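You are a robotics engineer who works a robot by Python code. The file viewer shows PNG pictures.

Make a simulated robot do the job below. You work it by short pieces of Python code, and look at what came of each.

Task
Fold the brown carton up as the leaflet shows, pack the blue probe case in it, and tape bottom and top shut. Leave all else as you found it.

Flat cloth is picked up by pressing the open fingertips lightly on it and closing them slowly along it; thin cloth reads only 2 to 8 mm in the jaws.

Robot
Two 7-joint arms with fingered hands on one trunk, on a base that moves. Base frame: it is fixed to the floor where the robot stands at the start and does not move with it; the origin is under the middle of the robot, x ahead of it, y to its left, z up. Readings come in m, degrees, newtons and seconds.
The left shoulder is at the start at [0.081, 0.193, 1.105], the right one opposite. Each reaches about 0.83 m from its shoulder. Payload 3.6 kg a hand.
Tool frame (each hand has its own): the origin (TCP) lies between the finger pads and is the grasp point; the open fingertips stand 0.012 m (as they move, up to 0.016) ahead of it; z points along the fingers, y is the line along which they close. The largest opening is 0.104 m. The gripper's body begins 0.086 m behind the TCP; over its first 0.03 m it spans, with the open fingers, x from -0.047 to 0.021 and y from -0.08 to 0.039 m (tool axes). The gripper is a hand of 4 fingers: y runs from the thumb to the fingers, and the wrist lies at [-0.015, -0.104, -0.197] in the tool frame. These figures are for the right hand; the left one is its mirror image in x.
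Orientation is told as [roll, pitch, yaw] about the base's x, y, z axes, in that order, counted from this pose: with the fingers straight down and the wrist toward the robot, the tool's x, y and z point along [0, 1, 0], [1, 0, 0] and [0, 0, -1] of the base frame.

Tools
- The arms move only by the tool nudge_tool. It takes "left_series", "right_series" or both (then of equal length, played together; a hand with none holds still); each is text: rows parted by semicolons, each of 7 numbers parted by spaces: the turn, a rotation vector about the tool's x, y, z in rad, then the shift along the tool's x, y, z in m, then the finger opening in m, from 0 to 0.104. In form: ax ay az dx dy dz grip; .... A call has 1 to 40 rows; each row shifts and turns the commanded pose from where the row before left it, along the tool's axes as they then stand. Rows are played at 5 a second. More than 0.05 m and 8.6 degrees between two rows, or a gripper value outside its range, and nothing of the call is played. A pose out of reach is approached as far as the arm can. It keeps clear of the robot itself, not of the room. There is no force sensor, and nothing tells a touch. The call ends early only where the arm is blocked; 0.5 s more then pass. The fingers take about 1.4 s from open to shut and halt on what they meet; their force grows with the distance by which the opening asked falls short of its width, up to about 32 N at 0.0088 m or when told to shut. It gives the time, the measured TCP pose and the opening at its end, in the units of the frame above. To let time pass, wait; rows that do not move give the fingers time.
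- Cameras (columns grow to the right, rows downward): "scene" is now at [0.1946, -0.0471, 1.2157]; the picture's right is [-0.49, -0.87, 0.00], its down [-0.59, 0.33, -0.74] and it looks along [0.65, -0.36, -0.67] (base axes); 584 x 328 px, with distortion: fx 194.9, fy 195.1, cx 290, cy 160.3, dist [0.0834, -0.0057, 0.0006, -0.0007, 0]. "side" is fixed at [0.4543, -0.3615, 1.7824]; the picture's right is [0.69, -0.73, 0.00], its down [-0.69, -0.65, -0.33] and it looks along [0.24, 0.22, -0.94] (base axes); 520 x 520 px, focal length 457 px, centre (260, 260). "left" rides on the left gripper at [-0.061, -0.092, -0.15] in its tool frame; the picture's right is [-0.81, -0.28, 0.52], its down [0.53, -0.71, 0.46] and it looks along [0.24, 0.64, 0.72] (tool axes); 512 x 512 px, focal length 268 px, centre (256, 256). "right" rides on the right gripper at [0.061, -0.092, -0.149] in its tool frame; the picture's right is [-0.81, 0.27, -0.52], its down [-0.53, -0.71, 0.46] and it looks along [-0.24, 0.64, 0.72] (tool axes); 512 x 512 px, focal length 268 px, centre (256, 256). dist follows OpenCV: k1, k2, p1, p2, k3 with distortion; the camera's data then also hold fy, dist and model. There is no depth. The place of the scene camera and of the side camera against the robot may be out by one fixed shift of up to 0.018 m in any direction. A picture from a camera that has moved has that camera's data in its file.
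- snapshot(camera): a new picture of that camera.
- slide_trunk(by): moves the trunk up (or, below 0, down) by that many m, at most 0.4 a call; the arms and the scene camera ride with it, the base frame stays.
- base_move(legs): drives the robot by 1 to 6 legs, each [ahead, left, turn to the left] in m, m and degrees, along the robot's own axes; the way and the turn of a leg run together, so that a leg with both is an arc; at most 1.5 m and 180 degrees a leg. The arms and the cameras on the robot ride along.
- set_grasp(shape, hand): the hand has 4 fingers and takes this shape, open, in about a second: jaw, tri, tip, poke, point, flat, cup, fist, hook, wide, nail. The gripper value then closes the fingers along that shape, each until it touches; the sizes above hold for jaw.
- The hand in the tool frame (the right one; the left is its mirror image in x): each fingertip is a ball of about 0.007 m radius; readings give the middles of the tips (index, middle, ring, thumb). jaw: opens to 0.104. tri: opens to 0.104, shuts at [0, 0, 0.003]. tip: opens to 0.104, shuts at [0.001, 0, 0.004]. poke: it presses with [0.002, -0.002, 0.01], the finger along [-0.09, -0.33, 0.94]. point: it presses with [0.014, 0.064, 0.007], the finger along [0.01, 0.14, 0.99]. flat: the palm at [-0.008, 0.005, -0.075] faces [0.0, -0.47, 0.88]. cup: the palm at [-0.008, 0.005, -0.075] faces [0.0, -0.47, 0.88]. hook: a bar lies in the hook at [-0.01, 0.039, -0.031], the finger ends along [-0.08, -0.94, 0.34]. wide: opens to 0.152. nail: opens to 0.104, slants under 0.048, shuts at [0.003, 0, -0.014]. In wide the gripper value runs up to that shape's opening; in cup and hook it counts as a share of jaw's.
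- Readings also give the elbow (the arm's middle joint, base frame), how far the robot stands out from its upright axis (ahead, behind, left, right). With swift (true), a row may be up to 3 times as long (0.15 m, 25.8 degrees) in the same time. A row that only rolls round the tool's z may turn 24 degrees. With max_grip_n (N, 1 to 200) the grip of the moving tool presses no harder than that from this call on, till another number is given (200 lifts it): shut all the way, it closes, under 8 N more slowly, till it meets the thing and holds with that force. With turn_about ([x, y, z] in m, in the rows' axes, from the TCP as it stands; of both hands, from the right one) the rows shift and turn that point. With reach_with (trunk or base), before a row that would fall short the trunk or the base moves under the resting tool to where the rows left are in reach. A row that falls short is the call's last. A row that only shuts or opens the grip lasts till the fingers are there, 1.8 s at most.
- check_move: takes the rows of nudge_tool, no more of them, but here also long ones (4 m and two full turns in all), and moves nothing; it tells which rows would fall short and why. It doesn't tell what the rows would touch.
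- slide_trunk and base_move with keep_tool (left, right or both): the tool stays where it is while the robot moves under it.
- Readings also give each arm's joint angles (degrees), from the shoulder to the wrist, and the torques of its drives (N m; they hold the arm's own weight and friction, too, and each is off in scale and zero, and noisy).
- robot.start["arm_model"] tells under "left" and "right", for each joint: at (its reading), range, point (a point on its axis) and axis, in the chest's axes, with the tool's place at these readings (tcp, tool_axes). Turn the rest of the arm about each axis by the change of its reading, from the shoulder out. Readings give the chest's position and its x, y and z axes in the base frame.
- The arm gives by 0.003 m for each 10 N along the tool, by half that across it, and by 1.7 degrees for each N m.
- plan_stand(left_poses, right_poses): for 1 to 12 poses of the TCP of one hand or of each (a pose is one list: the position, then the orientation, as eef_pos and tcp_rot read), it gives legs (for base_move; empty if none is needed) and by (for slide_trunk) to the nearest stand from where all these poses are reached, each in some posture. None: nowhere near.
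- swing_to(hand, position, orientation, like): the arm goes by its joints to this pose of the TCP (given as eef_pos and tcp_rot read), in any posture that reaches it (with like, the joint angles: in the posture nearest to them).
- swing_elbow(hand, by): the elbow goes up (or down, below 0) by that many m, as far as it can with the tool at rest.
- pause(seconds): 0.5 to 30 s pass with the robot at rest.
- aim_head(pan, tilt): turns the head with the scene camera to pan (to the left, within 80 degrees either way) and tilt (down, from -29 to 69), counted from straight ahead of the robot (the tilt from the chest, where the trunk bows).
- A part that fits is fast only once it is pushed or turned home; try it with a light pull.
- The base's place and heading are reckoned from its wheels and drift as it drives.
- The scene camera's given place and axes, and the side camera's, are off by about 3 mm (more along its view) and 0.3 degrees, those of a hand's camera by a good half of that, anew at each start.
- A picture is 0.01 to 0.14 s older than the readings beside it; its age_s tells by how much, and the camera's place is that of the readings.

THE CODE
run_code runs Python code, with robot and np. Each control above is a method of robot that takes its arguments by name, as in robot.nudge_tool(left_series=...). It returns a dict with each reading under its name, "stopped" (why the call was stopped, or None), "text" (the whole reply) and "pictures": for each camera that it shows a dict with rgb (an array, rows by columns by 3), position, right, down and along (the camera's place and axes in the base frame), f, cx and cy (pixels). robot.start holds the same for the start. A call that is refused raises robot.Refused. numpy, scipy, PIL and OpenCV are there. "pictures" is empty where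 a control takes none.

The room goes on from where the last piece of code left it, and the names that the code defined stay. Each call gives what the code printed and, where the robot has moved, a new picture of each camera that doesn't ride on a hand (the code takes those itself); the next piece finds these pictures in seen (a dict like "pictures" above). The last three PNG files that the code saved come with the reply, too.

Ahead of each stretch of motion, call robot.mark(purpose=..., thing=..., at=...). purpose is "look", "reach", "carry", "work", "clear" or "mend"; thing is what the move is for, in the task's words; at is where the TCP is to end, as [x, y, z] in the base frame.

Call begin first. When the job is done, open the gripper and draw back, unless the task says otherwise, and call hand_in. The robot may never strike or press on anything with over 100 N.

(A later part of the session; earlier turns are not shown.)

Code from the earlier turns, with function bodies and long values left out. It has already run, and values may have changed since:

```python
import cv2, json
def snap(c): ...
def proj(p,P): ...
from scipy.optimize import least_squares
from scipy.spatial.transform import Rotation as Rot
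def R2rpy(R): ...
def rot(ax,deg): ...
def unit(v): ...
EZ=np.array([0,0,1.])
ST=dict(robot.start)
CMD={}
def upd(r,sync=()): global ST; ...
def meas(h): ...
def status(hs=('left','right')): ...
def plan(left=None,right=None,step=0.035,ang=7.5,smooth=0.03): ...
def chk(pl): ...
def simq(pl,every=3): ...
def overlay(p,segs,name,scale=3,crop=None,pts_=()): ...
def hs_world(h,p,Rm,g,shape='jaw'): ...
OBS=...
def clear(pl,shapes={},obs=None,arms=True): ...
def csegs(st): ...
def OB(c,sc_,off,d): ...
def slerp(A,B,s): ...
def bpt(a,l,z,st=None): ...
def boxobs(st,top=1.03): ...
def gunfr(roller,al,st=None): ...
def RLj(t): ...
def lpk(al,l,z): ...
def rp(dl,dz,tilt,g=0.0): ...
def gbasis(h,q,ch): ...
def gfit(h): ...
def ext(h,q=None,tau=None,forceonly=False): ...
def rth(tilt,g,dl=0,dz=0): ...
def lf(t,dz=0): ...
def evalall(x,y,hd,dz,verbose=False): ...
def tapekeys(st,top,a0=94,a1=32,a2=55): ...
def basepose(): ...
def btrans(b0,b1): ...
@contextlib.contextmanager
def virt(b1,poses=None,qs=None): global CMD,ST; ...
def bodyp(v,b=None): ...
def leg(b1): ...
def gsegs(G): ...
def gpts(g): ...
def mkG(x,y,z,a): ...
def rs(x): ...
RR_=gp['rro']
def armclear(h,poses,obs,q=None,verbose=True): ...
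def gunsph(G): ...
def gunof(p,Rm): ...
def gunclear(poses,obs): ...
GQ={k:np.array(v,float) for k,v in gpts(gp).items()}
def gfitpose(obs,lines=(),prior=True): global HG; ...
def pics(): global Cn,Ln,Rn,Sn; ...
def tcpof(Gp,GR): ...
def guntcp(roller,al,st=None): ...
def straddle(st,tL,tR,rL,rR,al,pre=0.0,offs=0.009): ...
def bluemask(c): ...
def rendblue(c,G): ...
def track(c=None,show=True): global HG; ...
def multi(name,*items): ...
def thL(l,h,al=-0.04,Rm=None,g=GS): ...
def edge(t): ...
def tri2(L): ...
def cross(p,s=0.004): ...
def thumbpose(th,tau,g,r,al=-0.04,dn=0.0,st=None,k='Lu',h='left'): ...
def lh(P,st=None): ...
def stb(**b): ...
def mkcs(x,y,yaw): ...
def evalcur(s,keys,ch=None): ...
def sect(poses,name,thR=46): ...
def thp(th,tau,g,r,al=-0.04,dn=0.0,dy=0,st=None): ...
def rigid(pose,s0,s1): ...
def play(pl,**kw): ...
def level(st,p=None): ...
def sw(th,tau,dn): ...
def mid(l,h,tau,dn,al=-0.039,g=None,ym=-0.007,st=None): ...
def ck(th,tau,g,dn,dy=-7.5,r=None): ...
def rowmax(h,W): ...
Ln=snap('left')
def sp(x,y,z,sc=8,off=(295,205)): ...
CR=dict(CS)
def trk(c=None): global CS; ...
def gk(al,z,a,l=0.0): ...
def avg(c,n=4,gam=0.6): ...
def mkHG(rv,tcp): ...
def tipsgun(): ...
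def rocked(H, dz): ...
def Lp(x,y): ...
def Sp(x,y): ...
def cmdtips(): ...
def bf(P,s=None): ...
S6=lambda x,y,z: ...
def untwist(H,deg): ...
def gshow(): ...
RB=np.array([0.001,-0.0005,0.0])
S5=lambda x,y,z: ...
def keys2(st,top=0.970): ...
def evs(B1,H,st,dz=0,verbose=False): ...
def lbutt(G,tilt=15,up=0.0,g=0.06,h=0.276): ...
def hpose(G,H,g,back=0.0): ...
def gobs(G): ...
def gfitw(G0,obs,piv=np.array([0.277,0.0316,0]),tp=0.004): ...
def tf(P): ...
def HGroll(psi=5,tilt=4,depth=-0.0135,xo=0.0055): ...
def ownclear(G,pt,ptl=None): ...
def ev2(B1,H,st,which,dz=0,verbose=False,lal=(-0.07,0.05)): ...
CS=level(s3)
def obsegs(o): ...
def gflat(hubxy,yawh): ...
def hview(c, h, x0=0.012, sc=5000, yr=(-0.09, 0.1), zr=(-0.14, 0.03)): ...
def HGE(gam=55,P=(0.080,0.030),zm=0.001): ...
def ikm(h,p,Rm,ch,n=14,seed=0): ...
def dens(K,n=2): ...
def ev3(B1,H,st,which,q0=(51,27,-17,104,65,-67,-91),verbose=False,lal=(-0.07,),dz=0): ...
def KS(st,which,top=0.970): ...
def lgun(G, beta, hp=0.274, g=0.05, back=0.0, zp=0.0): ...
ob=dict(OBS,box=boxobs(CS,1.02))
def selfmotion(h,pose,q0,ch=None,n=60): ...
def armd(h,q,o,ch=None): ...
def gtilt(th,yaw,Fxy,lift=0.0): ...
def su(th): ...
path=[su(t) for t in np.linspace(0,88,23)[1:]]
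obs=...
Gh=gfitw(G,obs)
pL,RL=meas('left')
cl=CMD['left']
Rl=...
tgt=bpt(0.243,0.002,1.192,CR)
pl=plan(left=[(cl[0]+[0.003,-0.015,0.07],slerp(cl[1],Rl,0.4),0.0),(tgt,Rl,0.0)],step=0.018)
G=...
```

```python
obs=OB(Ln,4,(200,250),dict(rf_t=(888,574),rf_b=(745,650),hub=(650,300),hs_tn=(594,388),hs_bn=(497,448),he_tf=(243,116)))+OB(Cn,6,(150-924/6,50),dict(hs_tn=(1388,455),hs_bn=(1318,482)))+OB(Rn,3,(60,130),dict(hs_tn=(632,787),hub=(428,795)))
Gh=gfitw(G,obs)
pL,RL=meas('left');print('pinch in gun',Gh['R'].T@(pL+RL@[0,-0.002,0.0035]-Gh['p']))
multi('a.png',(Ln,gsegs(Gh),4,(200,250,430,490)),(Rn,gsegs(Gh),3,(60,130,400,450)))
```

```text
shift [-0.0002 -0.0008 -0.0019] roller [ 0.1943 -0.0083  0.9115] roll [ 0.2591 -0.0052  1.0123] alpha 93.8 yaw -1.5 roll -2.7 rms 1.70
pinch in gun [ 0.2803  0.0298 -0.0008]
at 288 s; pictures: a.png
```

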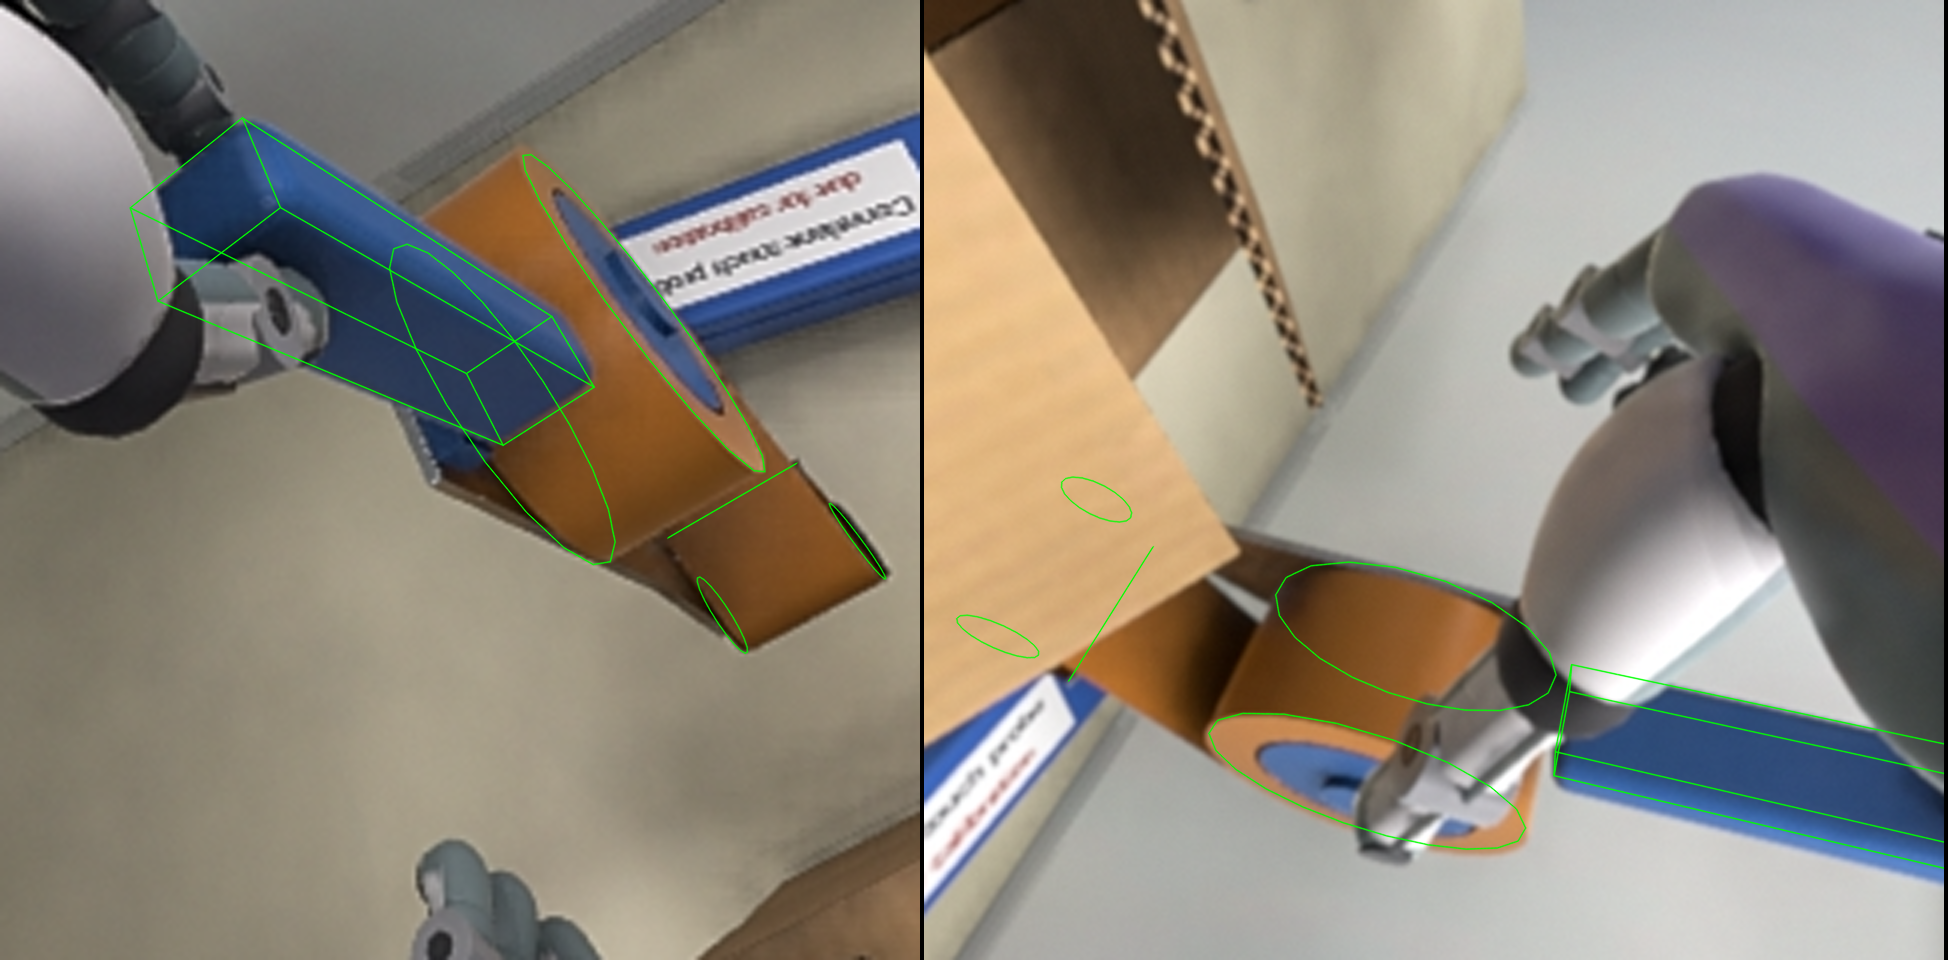

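```python
HE=HGE(60,(0.083,0.034),0.001)
pv=Gh['p']+Gh['R']@[0.28,0.03,0];Q=rot(Gh['R'][:,0],2.5);Gm=dict(p=pv+Q@(Gh['p']-pv),R=Q@Gh['R'])
print(np.degrees(np.arctan2(-(CR['R'].T@Gm['R'])[0,2],(CR['R'].T@Gm['R'])[1,2])))
gp=hpose(Gm,HE,0.095)
pl=plan(right=[hpose(Gm,HE,0.104,back=0.06),gp],step=0.025)
clear(pl,shapes={'left':'jaw'},obs=ob);armclear('right',pl['right'],ob)
for al_,l_,z_ in [(0.12,0.019,1.019),(0.12,-0.03,1.019)]:
    c,r_=hs_world('right',*gp);print((np.linalg.norm(c-bpt(al_,l_,z_,CR),axis=1)-r_).min())
print(bf(gp[0]),R2rpy(gp[1]));ok=chk(pl)
```

```text
1.0457555006615558
  clear ('right', 'box') -0.004 row 4 sphere 26
{'box': (0.039, 4, np.int64(4), array([ 0.363, -0.485,  1.068]))}
0.021813351938665022
0.019956446026047556
[ 0.2312 -0.0043  0.9936] [-56.1283   2.5211  81.5458]
check 5 rows: every row is in reach
right fingertips at the last pose, as now bent (base frame): [[0.811, -0.276, 0.986], [0.822, -0.275, 0.999], [0.827, -0.275, 1.015], [0.797, -0.391, 0.996]]
at 290 s; pictures: scene, side
```

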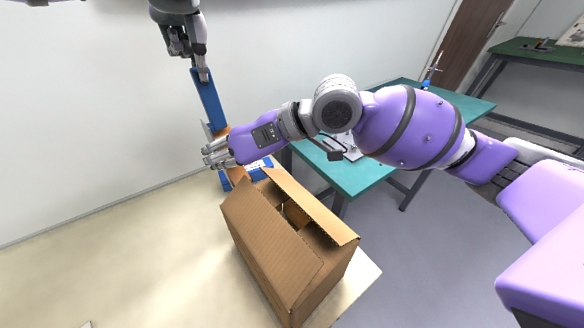

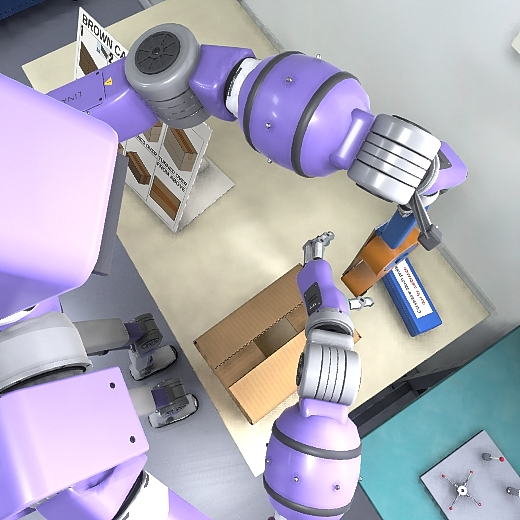

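```python
robot.mark(purpose='reach',thing='tape gun',at=[float(v) for v in gp[0]])
pl['right'].append((gp[0],gp[1],0.0))
r=play(pl,max_grip_n=200);status();pics();print(ST['right_fingertips'],ST['left_fingertips'][0],ST['left_fingertips'][3])
print(ext('left',forceonly=True),ext('right',forceonly=True))
HG=HE;G=gunof(*meas('right'))
multi('a.png',(Ln,gsegs(G),4,(200,250,430,490)),(Rn,gsegs(G),3,(60,130,400,450)))
multi('b.png',(Cn,gsegs(G),7,(170,90,300,200)),(Sn,gsegs(G),6,(320,200,450,330)))
```

```text
left pos [ 0.8187 -0.3285  1.1924] rpy [  2.6   0.3 -14.6] err mm [ 1.5 -0.2  0.4] deg [-0.4  0.1  0.4] gap 0.0132
   q [128.7, -4.3, -83.4, 59.3, 66.3, -91.5, 65.9] tau [19.0, 1.9, 5.74, 0.73, -0.86, 0.19, 0.12]
right pos [ 0.803  -0.3339  0.9942] rpy [-56.1   2.5  81.7] err mm [-1.6 -1.4  0.6] deg [0.  0.  0.2] gap 0.0413
   q [62.4, 46.2, -42.7, 104.7, 76.0, -43.1, -87.7] tau [13.57, 6.74, 9.11, 2.13, 0.39, 1.0, 0.22]
t 293.4 base [0.2965, -0.0262, -20.3] chest [0.3291, -0.0429, 1.2371] [0.869, -0.3199, -0.3775]
[[0.0049, 0.0302, 0.0043], [-0.0112, 0.0312, 0.0038], [-0.028, 0.031, 0.0015], [0.0011, -0.0313, 0.0028]] [-0.0017, 0.0126, 0.0044] [-0.0008, -0.0169, 0.003]
[ 0.43 -0.53 -4.82] [1.48 1.6  0.32]
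at 293 s; pictures: scene, side, a.png, b.png
```

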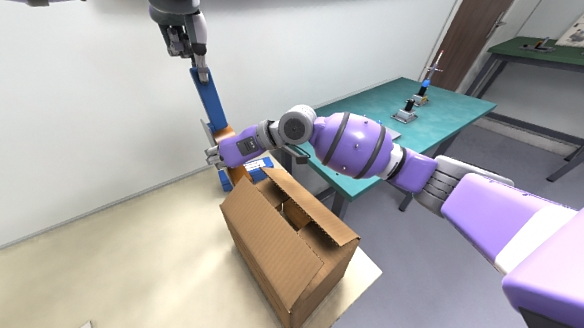

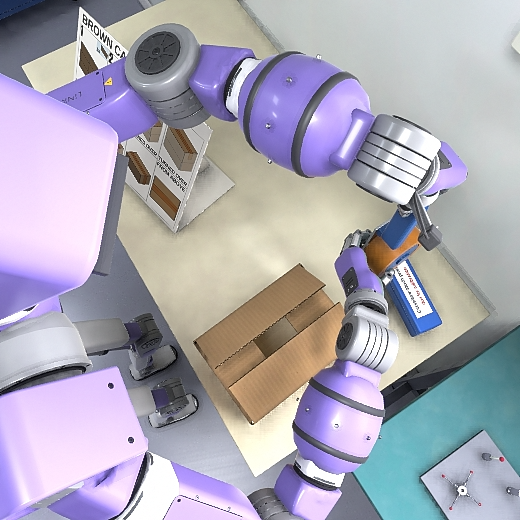

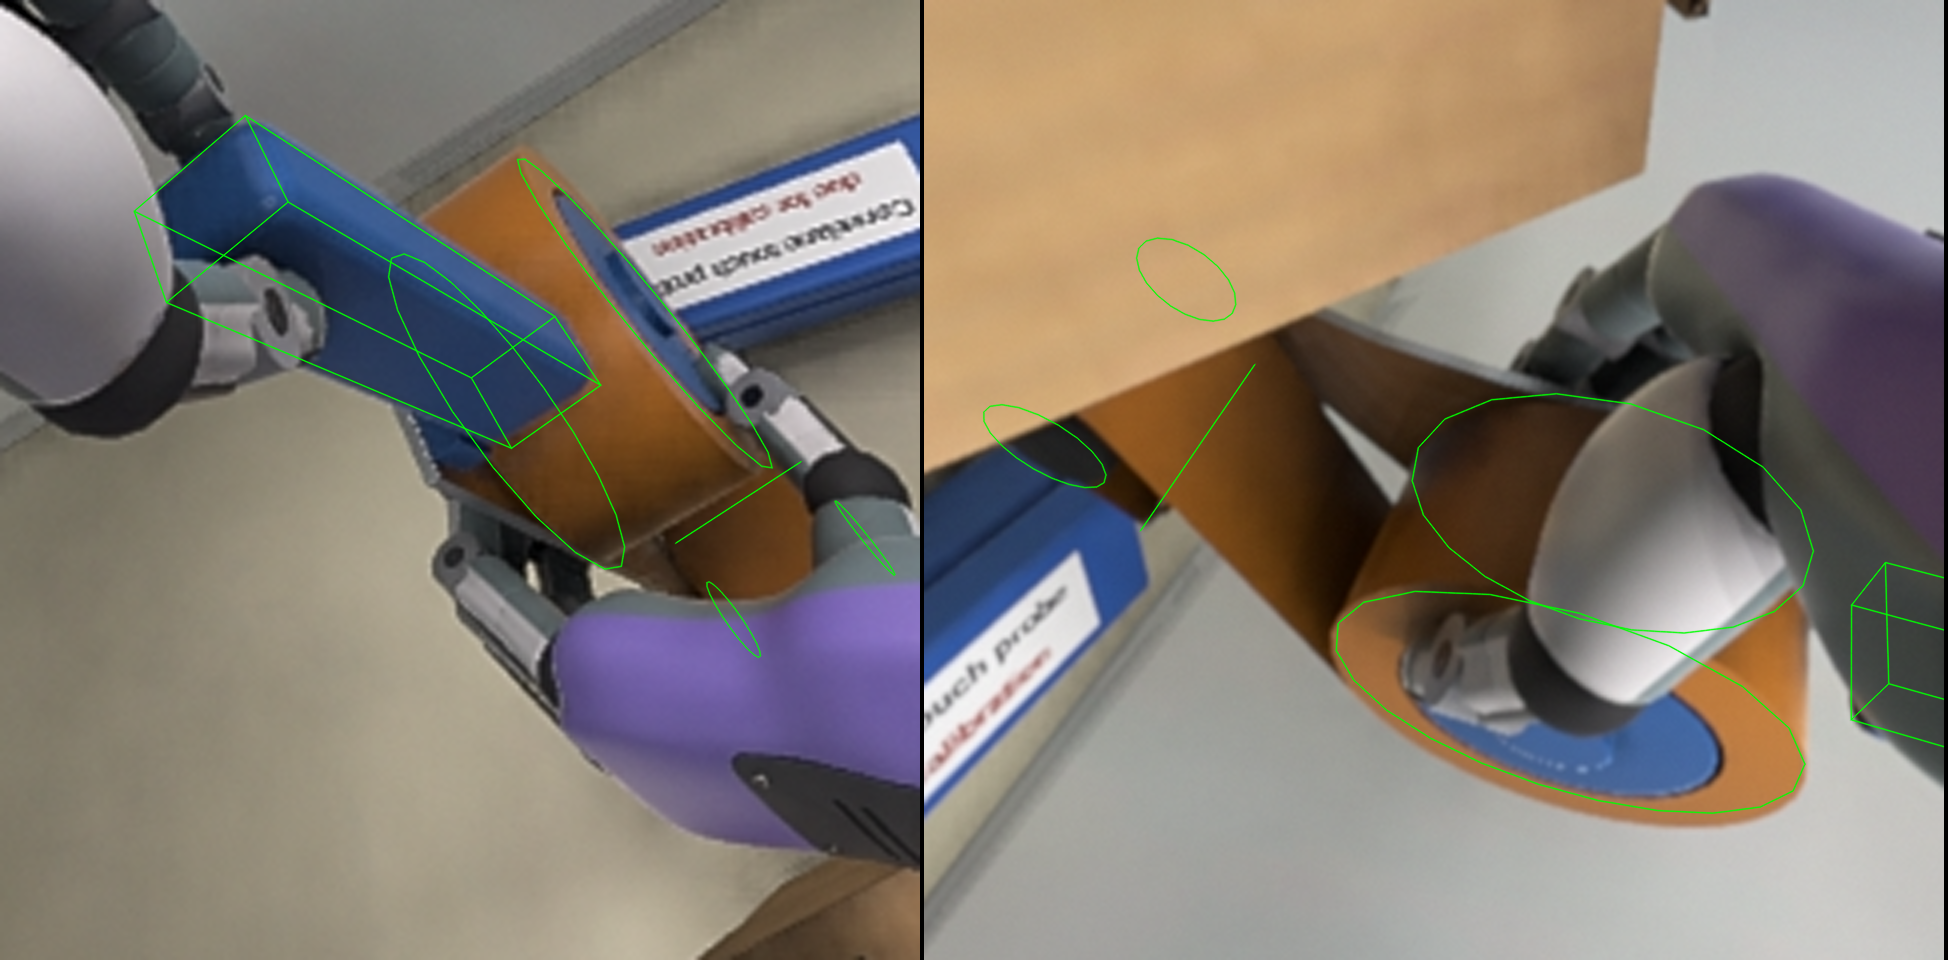

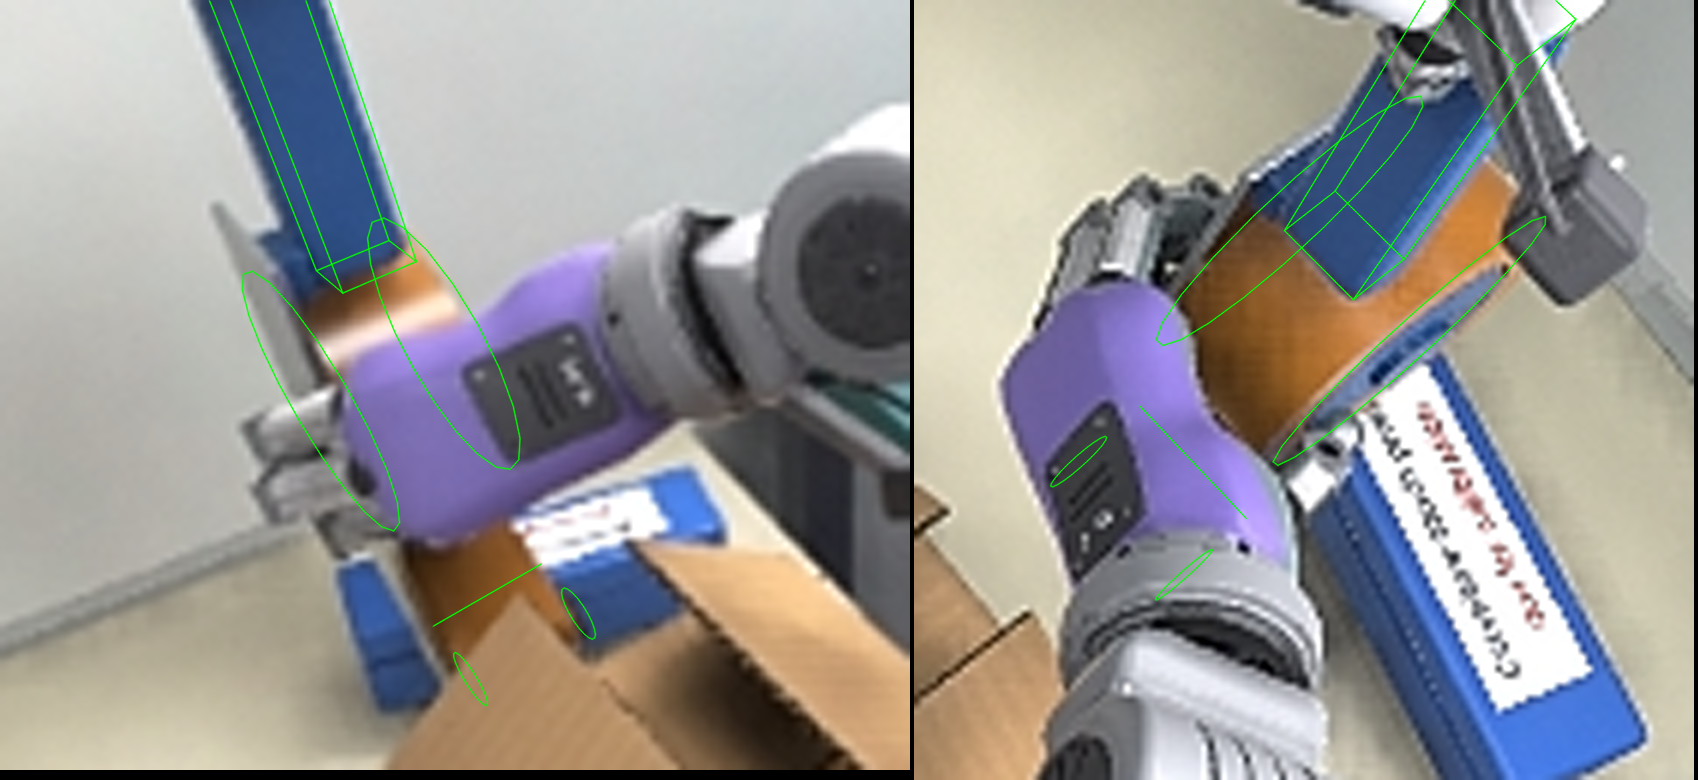

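```python
R0=snap('right');cl=CMD['left']
robot.mark(purpose='work',thing='tape gun',at=[float(v) for v in cl[0]-[0,0,0.008]])
r=play({'left':[(cl[0]-[0,0,0.004],cl[1],0.0),(cl[0]-[0,0,0.008],cl[1],0.0)]})
status();R1_=snap('right');print(ST['right_fingertips'])
print(ext('left',forceonly=True),ext('right',forceonly=True))
multi('a.png',(R0,[],4,(170,230,380,420)),(R1_,[],4,(170,230,380,420)))
```

```text
left pos [ 0.8189 -0.3288  1.1882] rpy [  2.7   0.1 -14.6] err mm [ 1.7 -0.5  4.2] deg [-0.3 -0.1  0.4] gap 0.0132
   q [128.2, -4.2, -83.5, 59.7, 65.8, -91.2, 66.3] tau [15.92, 1.62, 3.63, 0.0, -0.13, -0.15, 0.03]
right pos [ 0.8029 -0.3329  0.9915] rpy [-55.9   2.7  81.6] err mm [-1.7 -0.4 -2.1] deg [-0.1  0.3  0. ] gap 0.0413
   q [62.3, 46.1, -42.9, 104.5, 76.0, -43.1, -87.9] tau [18.97, 5.17, 13.43, 3.76, 0.34, 2.6, 0.02]
t 294.0 base [0.2965, -0.0262, -20.3] chest [0.3291, -0.0429, 1.2371] [0.869, -0.3199, -0.3775]
[[0.0049, 0.0302, 0.0043], [-0.0112, 0.0312, 0.0038], [-0.0272, 0.0307, 0.0013], [0.0011, -0.0313, 0.0028]]
[-0.11 -0.89  2.64] [ 0.54  2.15 -8.48]
at 294 s; pictures: scene, side, a.png
```

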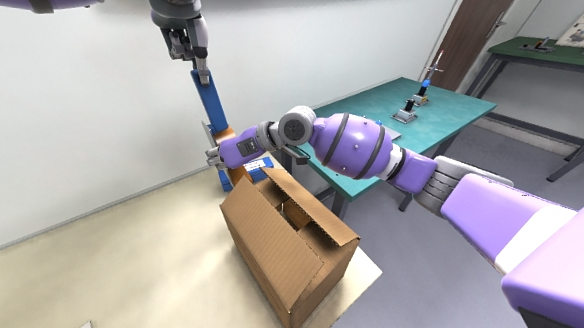

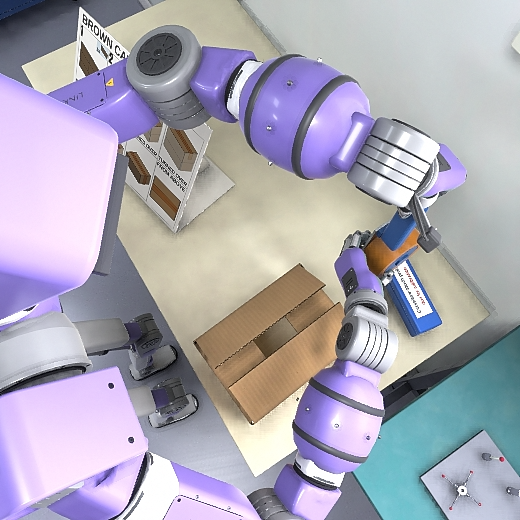

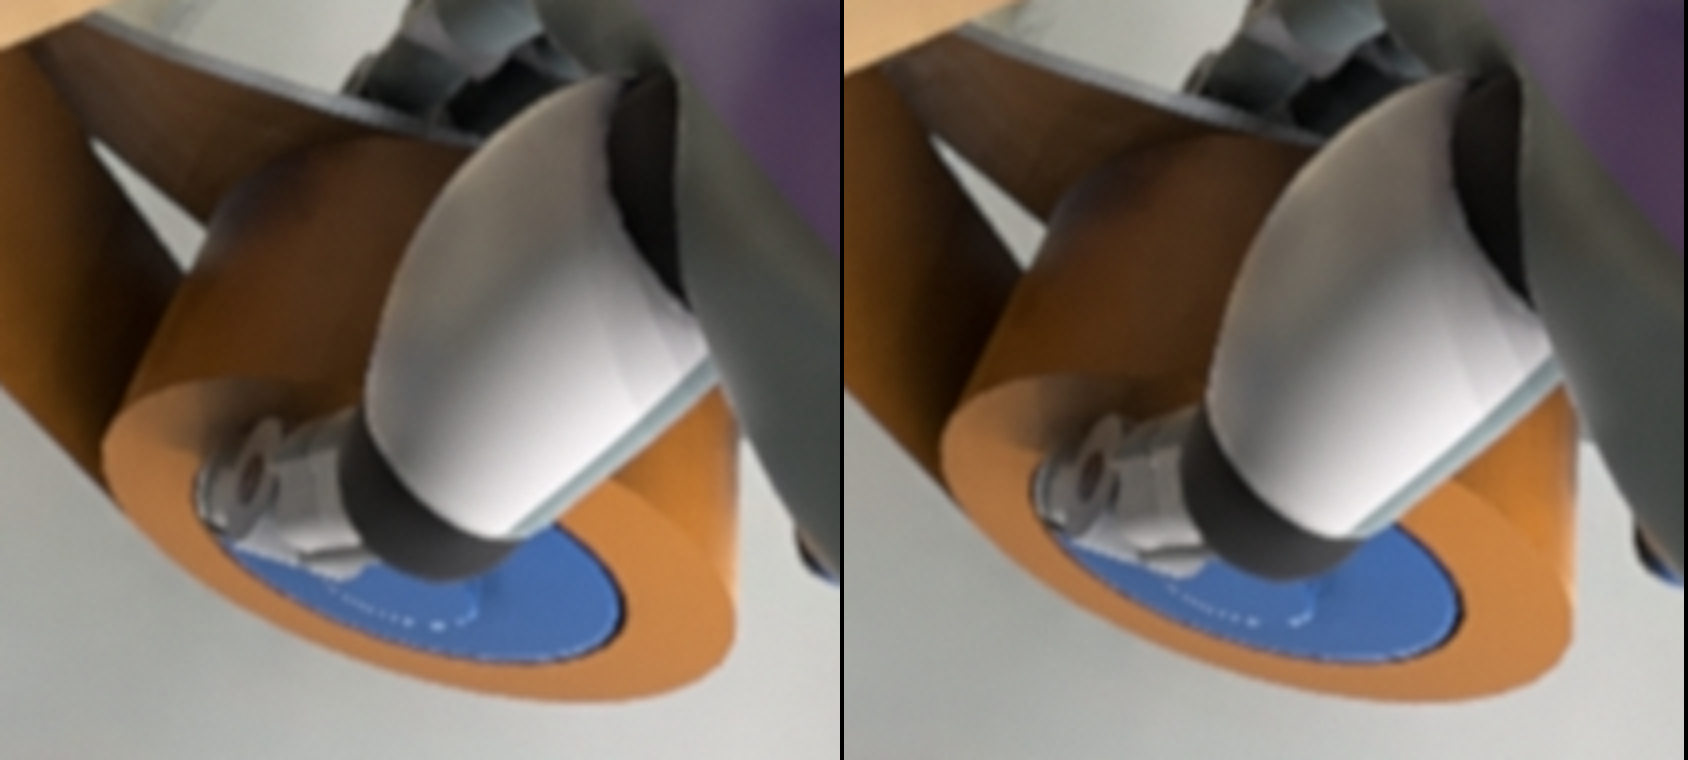

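```python
cl=CMD['left'];p_=cl[0]+[0,0,0.004]
robot.mark(purpose='clear',thing='tape gun',at=[float(v) for v in p_])
r=play({'left':[(p_,cl[1],0.0),(p_,cl[1],0.054)]},max_grip_n=200)
status();pics();print(ST['right_fingertips'],ST['left_fingertips'])
print(ext('left',forceonly=True),ext('right',forceonly=True))
G=gunof(*meas('right'))
multi('a.png',(Ln,gsegs(G),4,(200,250,430,490)),(Rn,gsegs(G),3,(60,130,400,450)))
```

```text
left pos [ 0.8184 -0.3286  1.188 ] rpy [  2.7   0.1 -14.6] err mm [ 1.2 -0.3  0. ] deg [-0.3 -0.1  0.4] gap 0.0539
   q [128.2, -4.2, -83.5, 59.7, 65.8, -91.3, 66.3] tau [16.84, 1.84, 4.25, 1.2, -0.5, 0.17, 0.1]
right pos [ 0.803  -0.3337  0.9928] rpy [-56.    2.3  81.7] err mm [-1.6 -1.2 -0.8] deg [0.2 0.1 0.1] gap 0.0414
   q [62.3, 46.2, -42.7, 104.5, 76.4, -43.0, -87.9] tau [16.76, 5.08, 11.15, 3.54, 0.33, 1.82, -0.06]
t 295.8 base [0.2965, -0.0262, -20.3] chest [0.329, -0.0429, 1.2371] [0.869, -0.3199, -0.3775]
[[0.0049, 0.0302, 0.0043], [-0.0112, 0.0312, 0.0038], [-0.0281, 0.0306, 0.0008], [0.0019, -0.0305, 0.0037]] [[-0.0003, 0.035, 0.0044], [0.0087, -0.0042, -0.0485], [0.0248, -0.0078, -0.0546], [-0.0009, -0.0347, 0.0035]]
[-0.19  0.2   0.11] [-0.13  1.13 -4.14]
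at 296 s; pictures: scene, side, a.png
```

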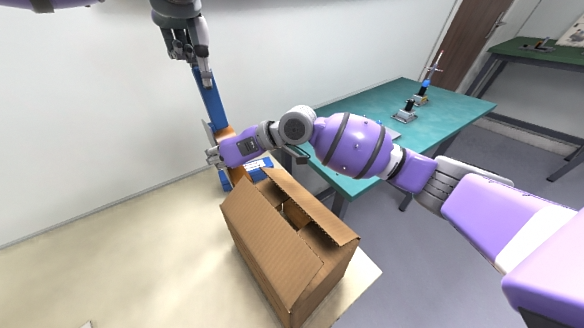

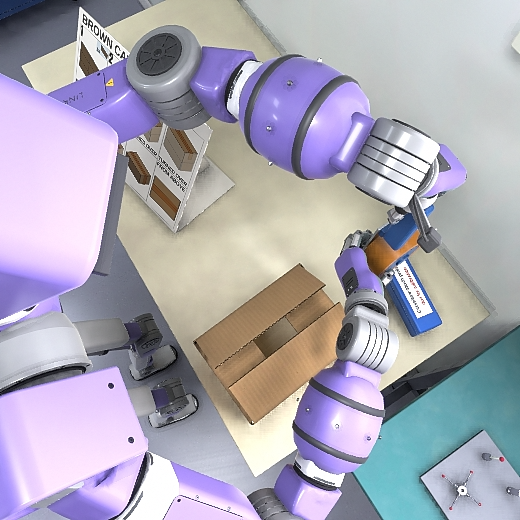

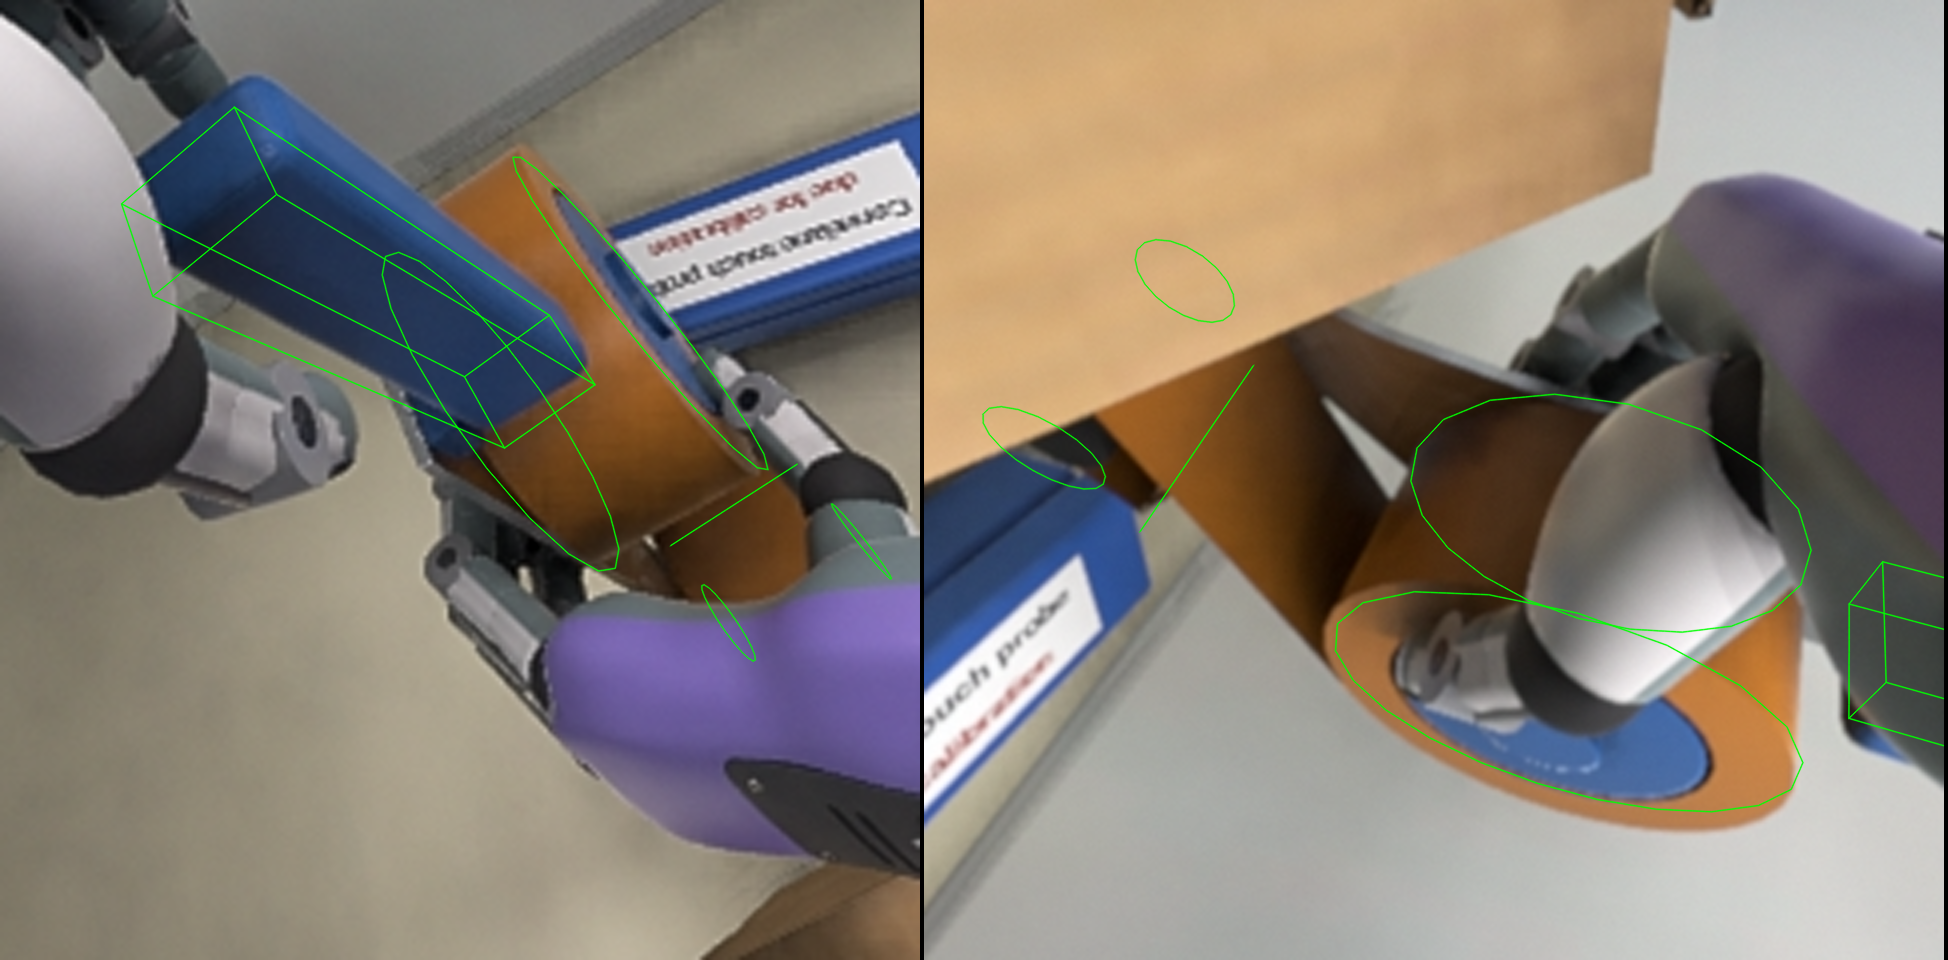

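```python
from scipy.ndimage import map_coordinates,gaussian_filter
RC=np.array([0.1049,0.0578]);RROLL=0.054
def tapetan():
    d=np.linalg.norm(RC);a0=np.arctan2(RC[1],RC[0]);a=a0-np.arccos((RROLL+RR_)/d)
    n=np.array([np.cos(a),np.sin(a)]);return RR_*n,RC-RROLL*n
def gedges():
    E={};A=np.linspace(0,2*np.pi,49)[:-1]
    cir=lambda c,r,z,A:(np.c_[c[0]+r*np.cos(A),c[1]+r*np.sin(A),np.full(len(A),z)],np.c_[-np.sin(A),np.cos(A),0*A])
    E['rim']=cir(RC,RROLL,-0.025,A);E['core']=cir(RC,0.0378,-0.0255,A);E['roller']=cir((0,0),RR_,-0.0255,A[::3])
    a,b=tapetan();k=np.linspace(0.12,0.85,14)[:,None];E['band']=(np.c_[a+k*(b-a),np.full(14,-0.025)],np.tile(np.r_[unit(b-a),0],(14,1)))
    return E
GE=gedges()
HANDMASK=np.array([(218,349),(219,338),(240,329),(257,316),(262,296),(278,265),(296,250),(296,190),(512,190),(512,512),(400,420),(362,345),(350,322),(297,367),(291,378),(273,378),(259,377),(243,376),(222,364)],np.int32)
def rtrack(c=None,H0=None,use=('rim','core','band','roller'),it=(7,4,2.5,2),show=None,prior=(0.003,0.12)):
    c=c or snap('right');H=dict(H0 or HG);pr,Rr=meas('right')
    im=np.stack([gaussian_filter(np.asarray(c['rgb'])[...,k].astype(float),0.7) for k in range(3)],-1)
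    P=np.vstack([GE[k][0] for k in use]);T=np.vstack([GE[k][1] for k in use]);nm=sum([[k]*len(GE[k][0]) for k in use],[])
    def mkH(x):
        Q=Rot.from_rotvec(x[3:]).as_matrix();return dict(p=Q@H['p']+x[:3],R=Q@H['R'])
    def pj(x,P):
        h=mkH(x);return proj(c,pr+(h['p']+P@h['R'].T)@Rr.T)
    x=np.zeros(6)
    for w in it:
        uv=pj(x,P);t=pj(x,P+0.001*T)-uv;t/=np.linalg.norm(t,axis=1)[:,None];n=np.c_[-t[:,1],t[:,0]]
        ss=np.arange(-w,w+0.01,0.25);tg=[];ok=[]
        for i in range(len(P)):
            if cv2.pointPolygonTest(HANDMASK,(float(uv[i,0]),float(uv[i,1])),True)>-2 or not(8<uv[i].min() and uv[i].max()<504):continue
            q=uv[i]+np.outer(ss,n[i])-0.5;g=0
            for k in range(3):
                v=np.mean([map_coordinates(im[...,k],[(q+o*t[i]+d*n[i])[:,1],(q+o*t[i]+d*n[i])[:,0]],order=1)*d for o in(-1,0,1) for d in(-0.7,0.7)],0);g=g+v**2
            g=np.sqrt(g)*np.exp(-0.5*(ss/w/1.3)**2);j=g.argmax()
            if g[j]>3 and 0<j<len(ss)-1: ok.append(i);tg.append(uv[i]+ss[j]*n[i])
        tg=np.array(tg)
        so=least_squares(lambda x:np.r_[((pj(x,P[ok])-tg)*n[ok]).sum(1)/0.6,x[:3]/prior[0],x[3:]/prior[1]],x,loss='cauchy',x_scale=[0.001]*3+[0.01]*3);x=so.x
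    h=mkH(x);G=dict(p=pr+Rr@h['p'],R=Rr@h['R']);res=so.fun[:len(ok)]*0.6
    if show: overlay(c,[],show,3,(40,150,400,450),pts_=[G['p']+G['R']@P[i] for i,r_ in zip(ok,res) if abs(r_)<1.2])
    rel=np.degrees(Rot.from_matrix(HE['R'].T@h['R']).as_rotvec());Rl=CR['R'].T@G['R']
    print('trk n',{k:sum(1 for i,r_ in zip(ok,res) if nm[i]==k and abs(r_)<1.2) for k in use},'rot(h,b,z) vs HE',rel.round(1),'tcp in gun',(-h['R'].T@h['p']).round(4))
    print('    roller',bf(G['p']),'alpha %.1f yaw %.1f roll %.1f'%(np.degrees(np.arctan2(Rl[2,0],-Rl[0,0])),np.degrees(np.arctan2(-Rl[0,2],Rl[1,2])),np.degrees(np.arcsin(Rl[2,2]))))
    return h,G
H1,G1_=rtrack(Rn,use=('rim','core','band'),it=(8,6,4,2.5,2),show='a.png')
multi('b.png',(Ln,gsegs(G1_),4,(200,250,430,490)),(Sn,gsegs(G1_),6,(320,170,470,330)))
```

```text
trk n {'rim': 37, 'core': 33, 'band': 14} rot(h,b,z) vs HE [-3.1  1.7  2. ] tcp in gun [ 0.0844  0.028  -0.0003]
    roller [ 0.1933 -0.0052  0.9117] alpha 95.9 yaw -2.0 roll -0.8
at 296 s; pictures: a.png, b.png
```

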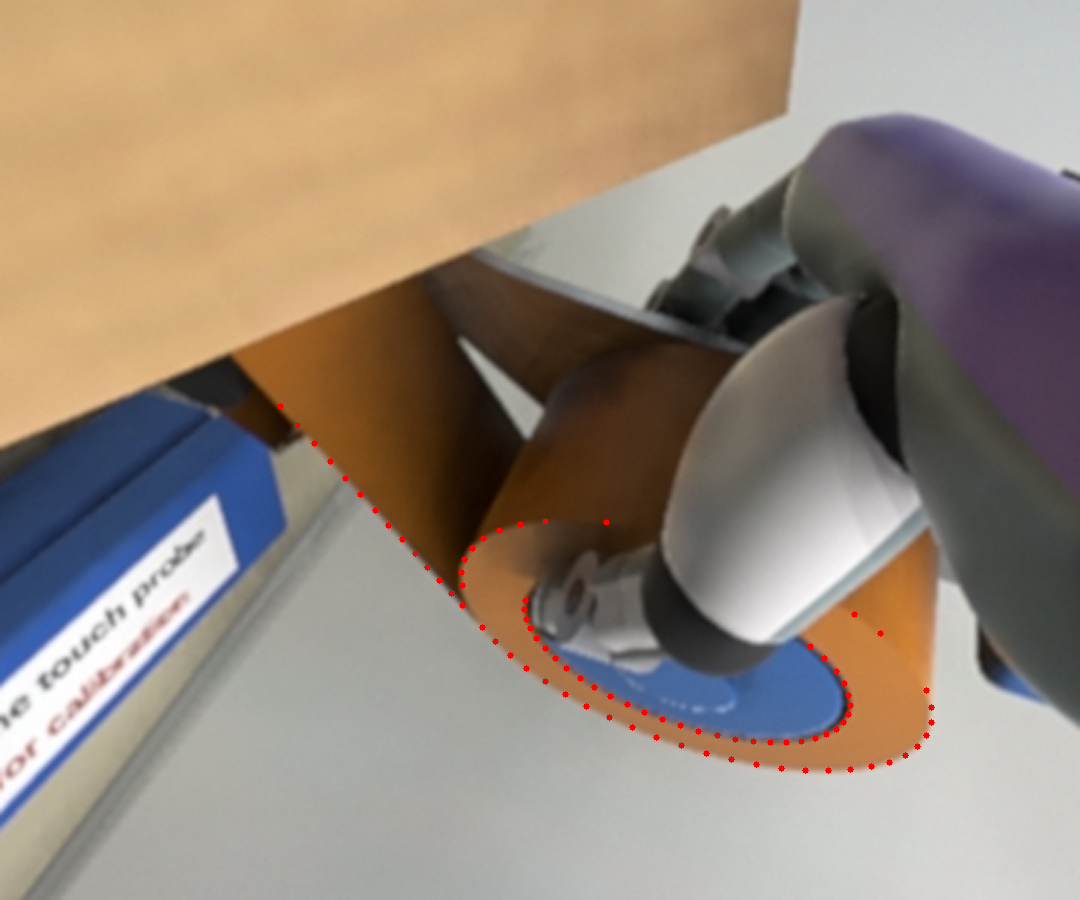

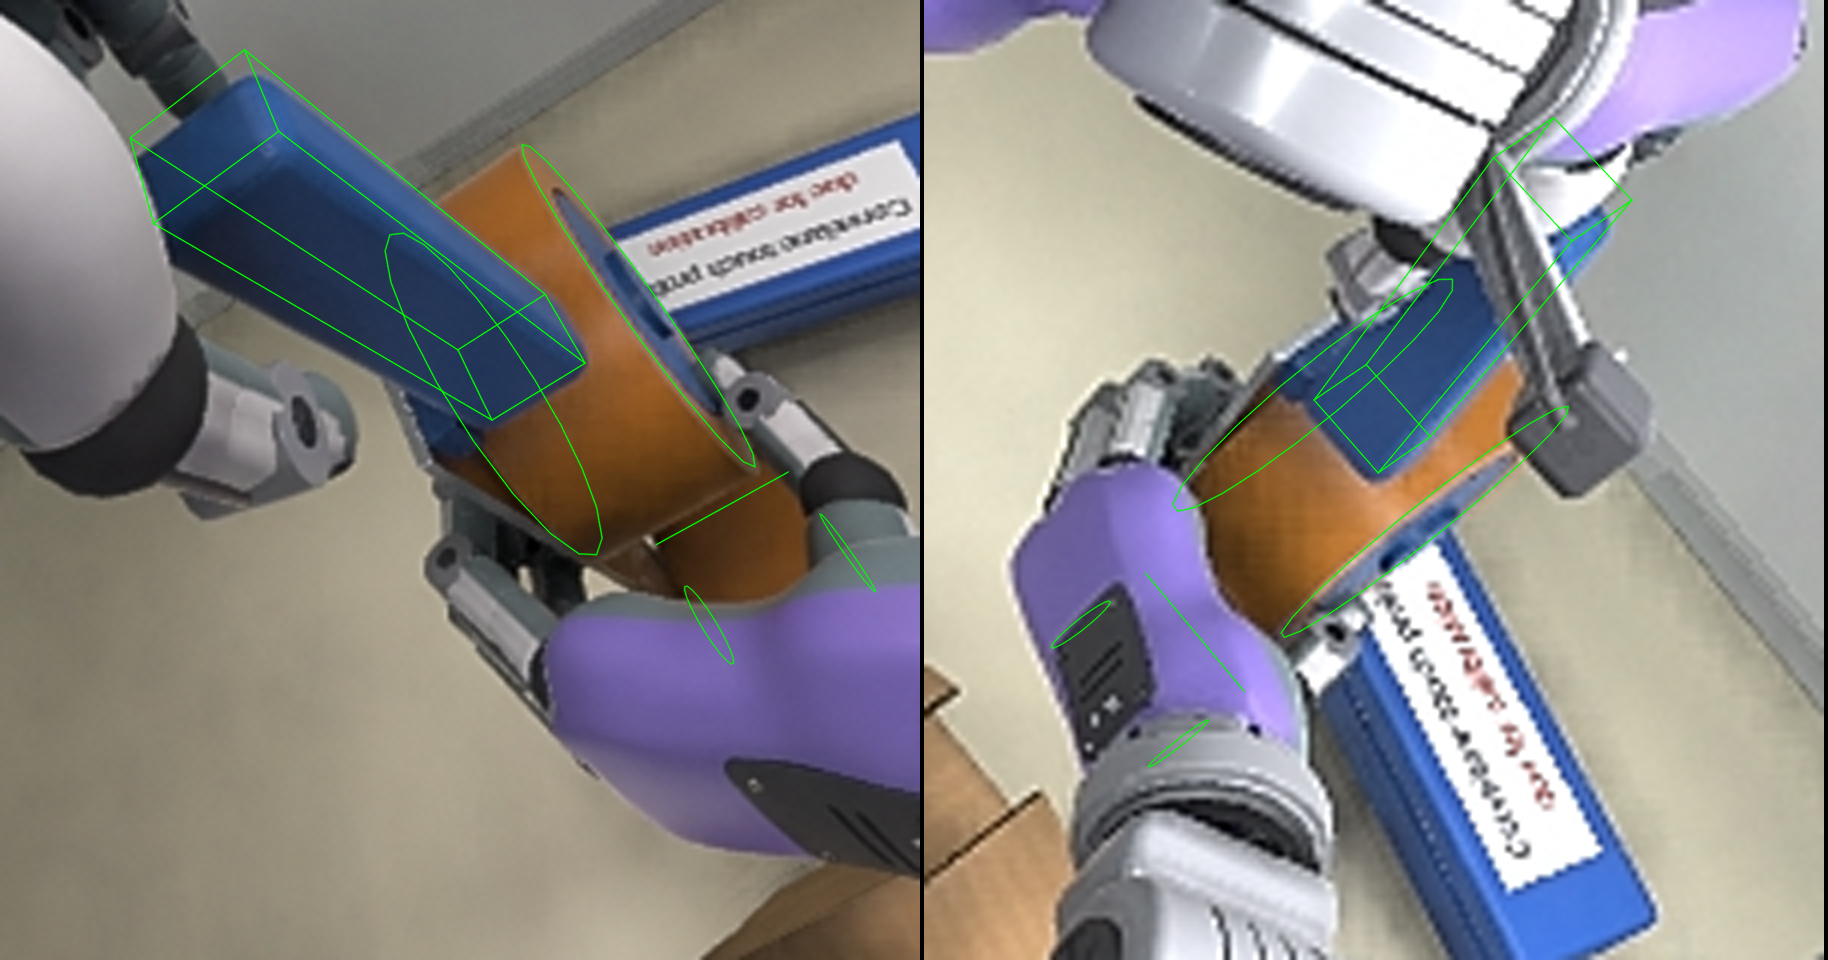

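```python
HG=H1
def gk(al,z,a,l=-0.004,st=None,H=None):
    st=st or CR;Gp,GR=gunfr(bpt(al,l,z,st),a,st);p,Rm,_=hpose(dict(p=Gp,R=GR),H or HG,0.0);return (p+RB,Rm,0.0)
RB=np.array([0.001,0.0005,0.001])
cl=CMD['left']
hov=mid(0,0.075,0,0,al=-0.078,g=0.054,ym=0,st=CS)
up=(cl[0]+[-0.005,0.005,0.04],cl[1],0.06)
m1=(bpt(0.08,0.075,1.19,CR),slerp(cl[1],hov[1],0.45),0.06)
m2=(bpt(-0.05,0.02,1.10,CR),slerp(cl[1],hov[1],0.9),0.054)
pl1={'left':[(cl[0]+(up[0]-cl[0])*k,cl[1],0.06) for k in (0.5,1.0)]}
robot.mark(purpose='clear',thing='tape gun',at=[float(v) for v in up[0]])
r=play(pl1)
pl=plan(left=[m1,m2,hov],right=[gk(0.185,0.914,105),gk(0.150,0.914,128)])
ob=dict(OBS,box=boxobs(CS,1.0))
clear(pl,shapes={'left':'jaw'},obs=ob);gunclear(pl['right'],ob);simq(pl,5)
d=[]
for (p,Rm,g),Lp in zip(pl['right'],pl['left']):
    c,r_=gunsph(gunof(p,Rm));c2,r2=hs_world('left',*Lp);d.append((np.linalg.norm(c[:,None]-c2[None],axis=2)-r_[:,None]-r2[None]).min())
print(np.round(d,3))
```

```text
clear ('left', 'box') 0.034 row 11 sphere 0
  clear ('right', 'box') 0.020 row 0 sphere 26
gun {'box': (0.015, 11, 2)}
left 0 [ 0.784 -0.305  1.221] e 0.000 m 24 [134.   3. -85.  73.  74. -91.  66.] el [0.68 0.02 1.35] wr [ 0.69 -0.26  1.42]
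left 5 [ 0.644 -0.235  1.174] e 0.000 m 26 [129.  23. -78. 118.  81. -80.  58.] el [0.71 0.12 1.32] wr [ 0.6  -0.14  1.37]
left 10 [ 0.517 -0.272  1.075] e 0.000 m 19 [114.  12. -83. 125.  72. -67.  42.] el [0.72 0.06 1.24] wr [ 0.54 -0.17  1.27]
left 11 [ 0.501 -0.283  1.045] e 0.000 m 21 [110.   9. -86. 123.  68. -64.  39.] el [0.71 0.04 1.22] wr [ 0.53 -0.18  1.24]
right 0 [ 0.806 -0.333  0.992] e 0.000 m 41 [ 64.  45. -43. 103.  78. -46. -87.] el [ 0.37 -0.48  1.07] wr [ 0.64 -0.41  1.13]
right 5 [ 0.805 -0.332  0.982] e 0.000 m 50 [ 71.  42. -46.  94.  85. -58. -85.] el [ 0.4  -0.48  1.08] wr [ 0.68 -0.42  1.14]
right 10 [ 0.8   -0.331  0.967] e 0.000 m 47 [ 78.  38. -50.  84.  90. -68. -82.] el [ 0.43 -0.47  1.1 ] wr [ 0.71 -0.43  1.15]
right 11 [ 0.799 -0.331  0.964] e 0.000 m 45 [ 79.  37. -51.  82.  91. -70. -81.] el [ 0.44 -0.47  1.1 ] wr [ 0.72 -0.43  1.15]
[0.016 0.05  0.089 0.125 0.158 0.181 0.198 0.208 0.224 0.233 0.226 0.22 ]
at 297 s; pictures: scene, side
```

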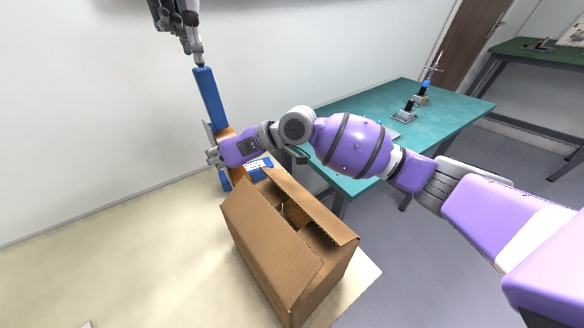

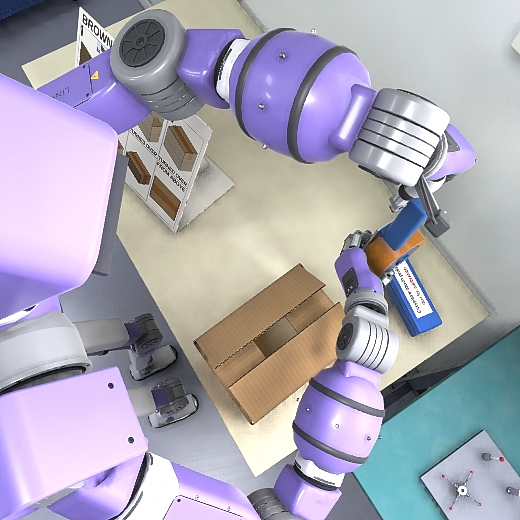

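```python
robot.mark(purpose='reach',thing='brown carton',at=[float(v) for v in hov[0]])
r=play(pl)
upd(robot.set_grasp(shape='jaw',hand='left'));CMD['left'][2]=0.104
status();pics();print(ST['right_fingertips'])
H1,G1_=rtrack(Rn,use=('rim','core','band'),show='b.png')
multi('a.png',(Ln,csegs(CS),2,None),(Sn,gsegs(G1_),6,(320,180,470,350)))
```

```text
left pos [ 0.504  -0.2843  1.0469] rpy [  0.2   0.1 -99.3] err mm [ 3.1 -1.3  1.4] deg [ 0.1 -0.2  0.4] gap 0.0936
   q [111.0, 9.1, -85.9, 122.9, 68.6, -64.1, 39.0] tau [12.14, -0.33, 6.26, 1.39, -0.18, 0.43, 0.08]
right pos [ 0.7979 -0.3307  0.9659] rpy [-23.8  -0.6  84.2] err mm [-0.6  0.2  1.6] deg [0.2 0.2 0.2] gap 0.0402
   q [78.7, 36.1, -49.5, 81.8, 90.5, -71.5, -81.3] tau [19.91, 3.54, 10.5, 3.01, 1.0, 1.07, -0.02]
t 300.5 base [0.2965, -0.0262, -20.3] chest [0.3283, -0.0434, 1.2369] [0.8685, -0.3197, -0.3788]
[[0.0049, 0.0302, 0.0043], [-0.0097, 0.0312, 0.0045], [-0.0265, 0.0309, -0.0001], [-0.0008, -0.032, 0.0032]]
trk n {'rim': 38, 'core': 34, 'band': 13} rot(h,b,z) vs HE [-2.3 -0.   4.2] tcp in gun [0.0844 0.0269 0.001 ]
    roller [ 0.1492 -0.0078  0.9191] alpha 130.4 yaw 1.9 roll -0.8
at 301 s; pictures: scene, side, b.png, a.png
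```

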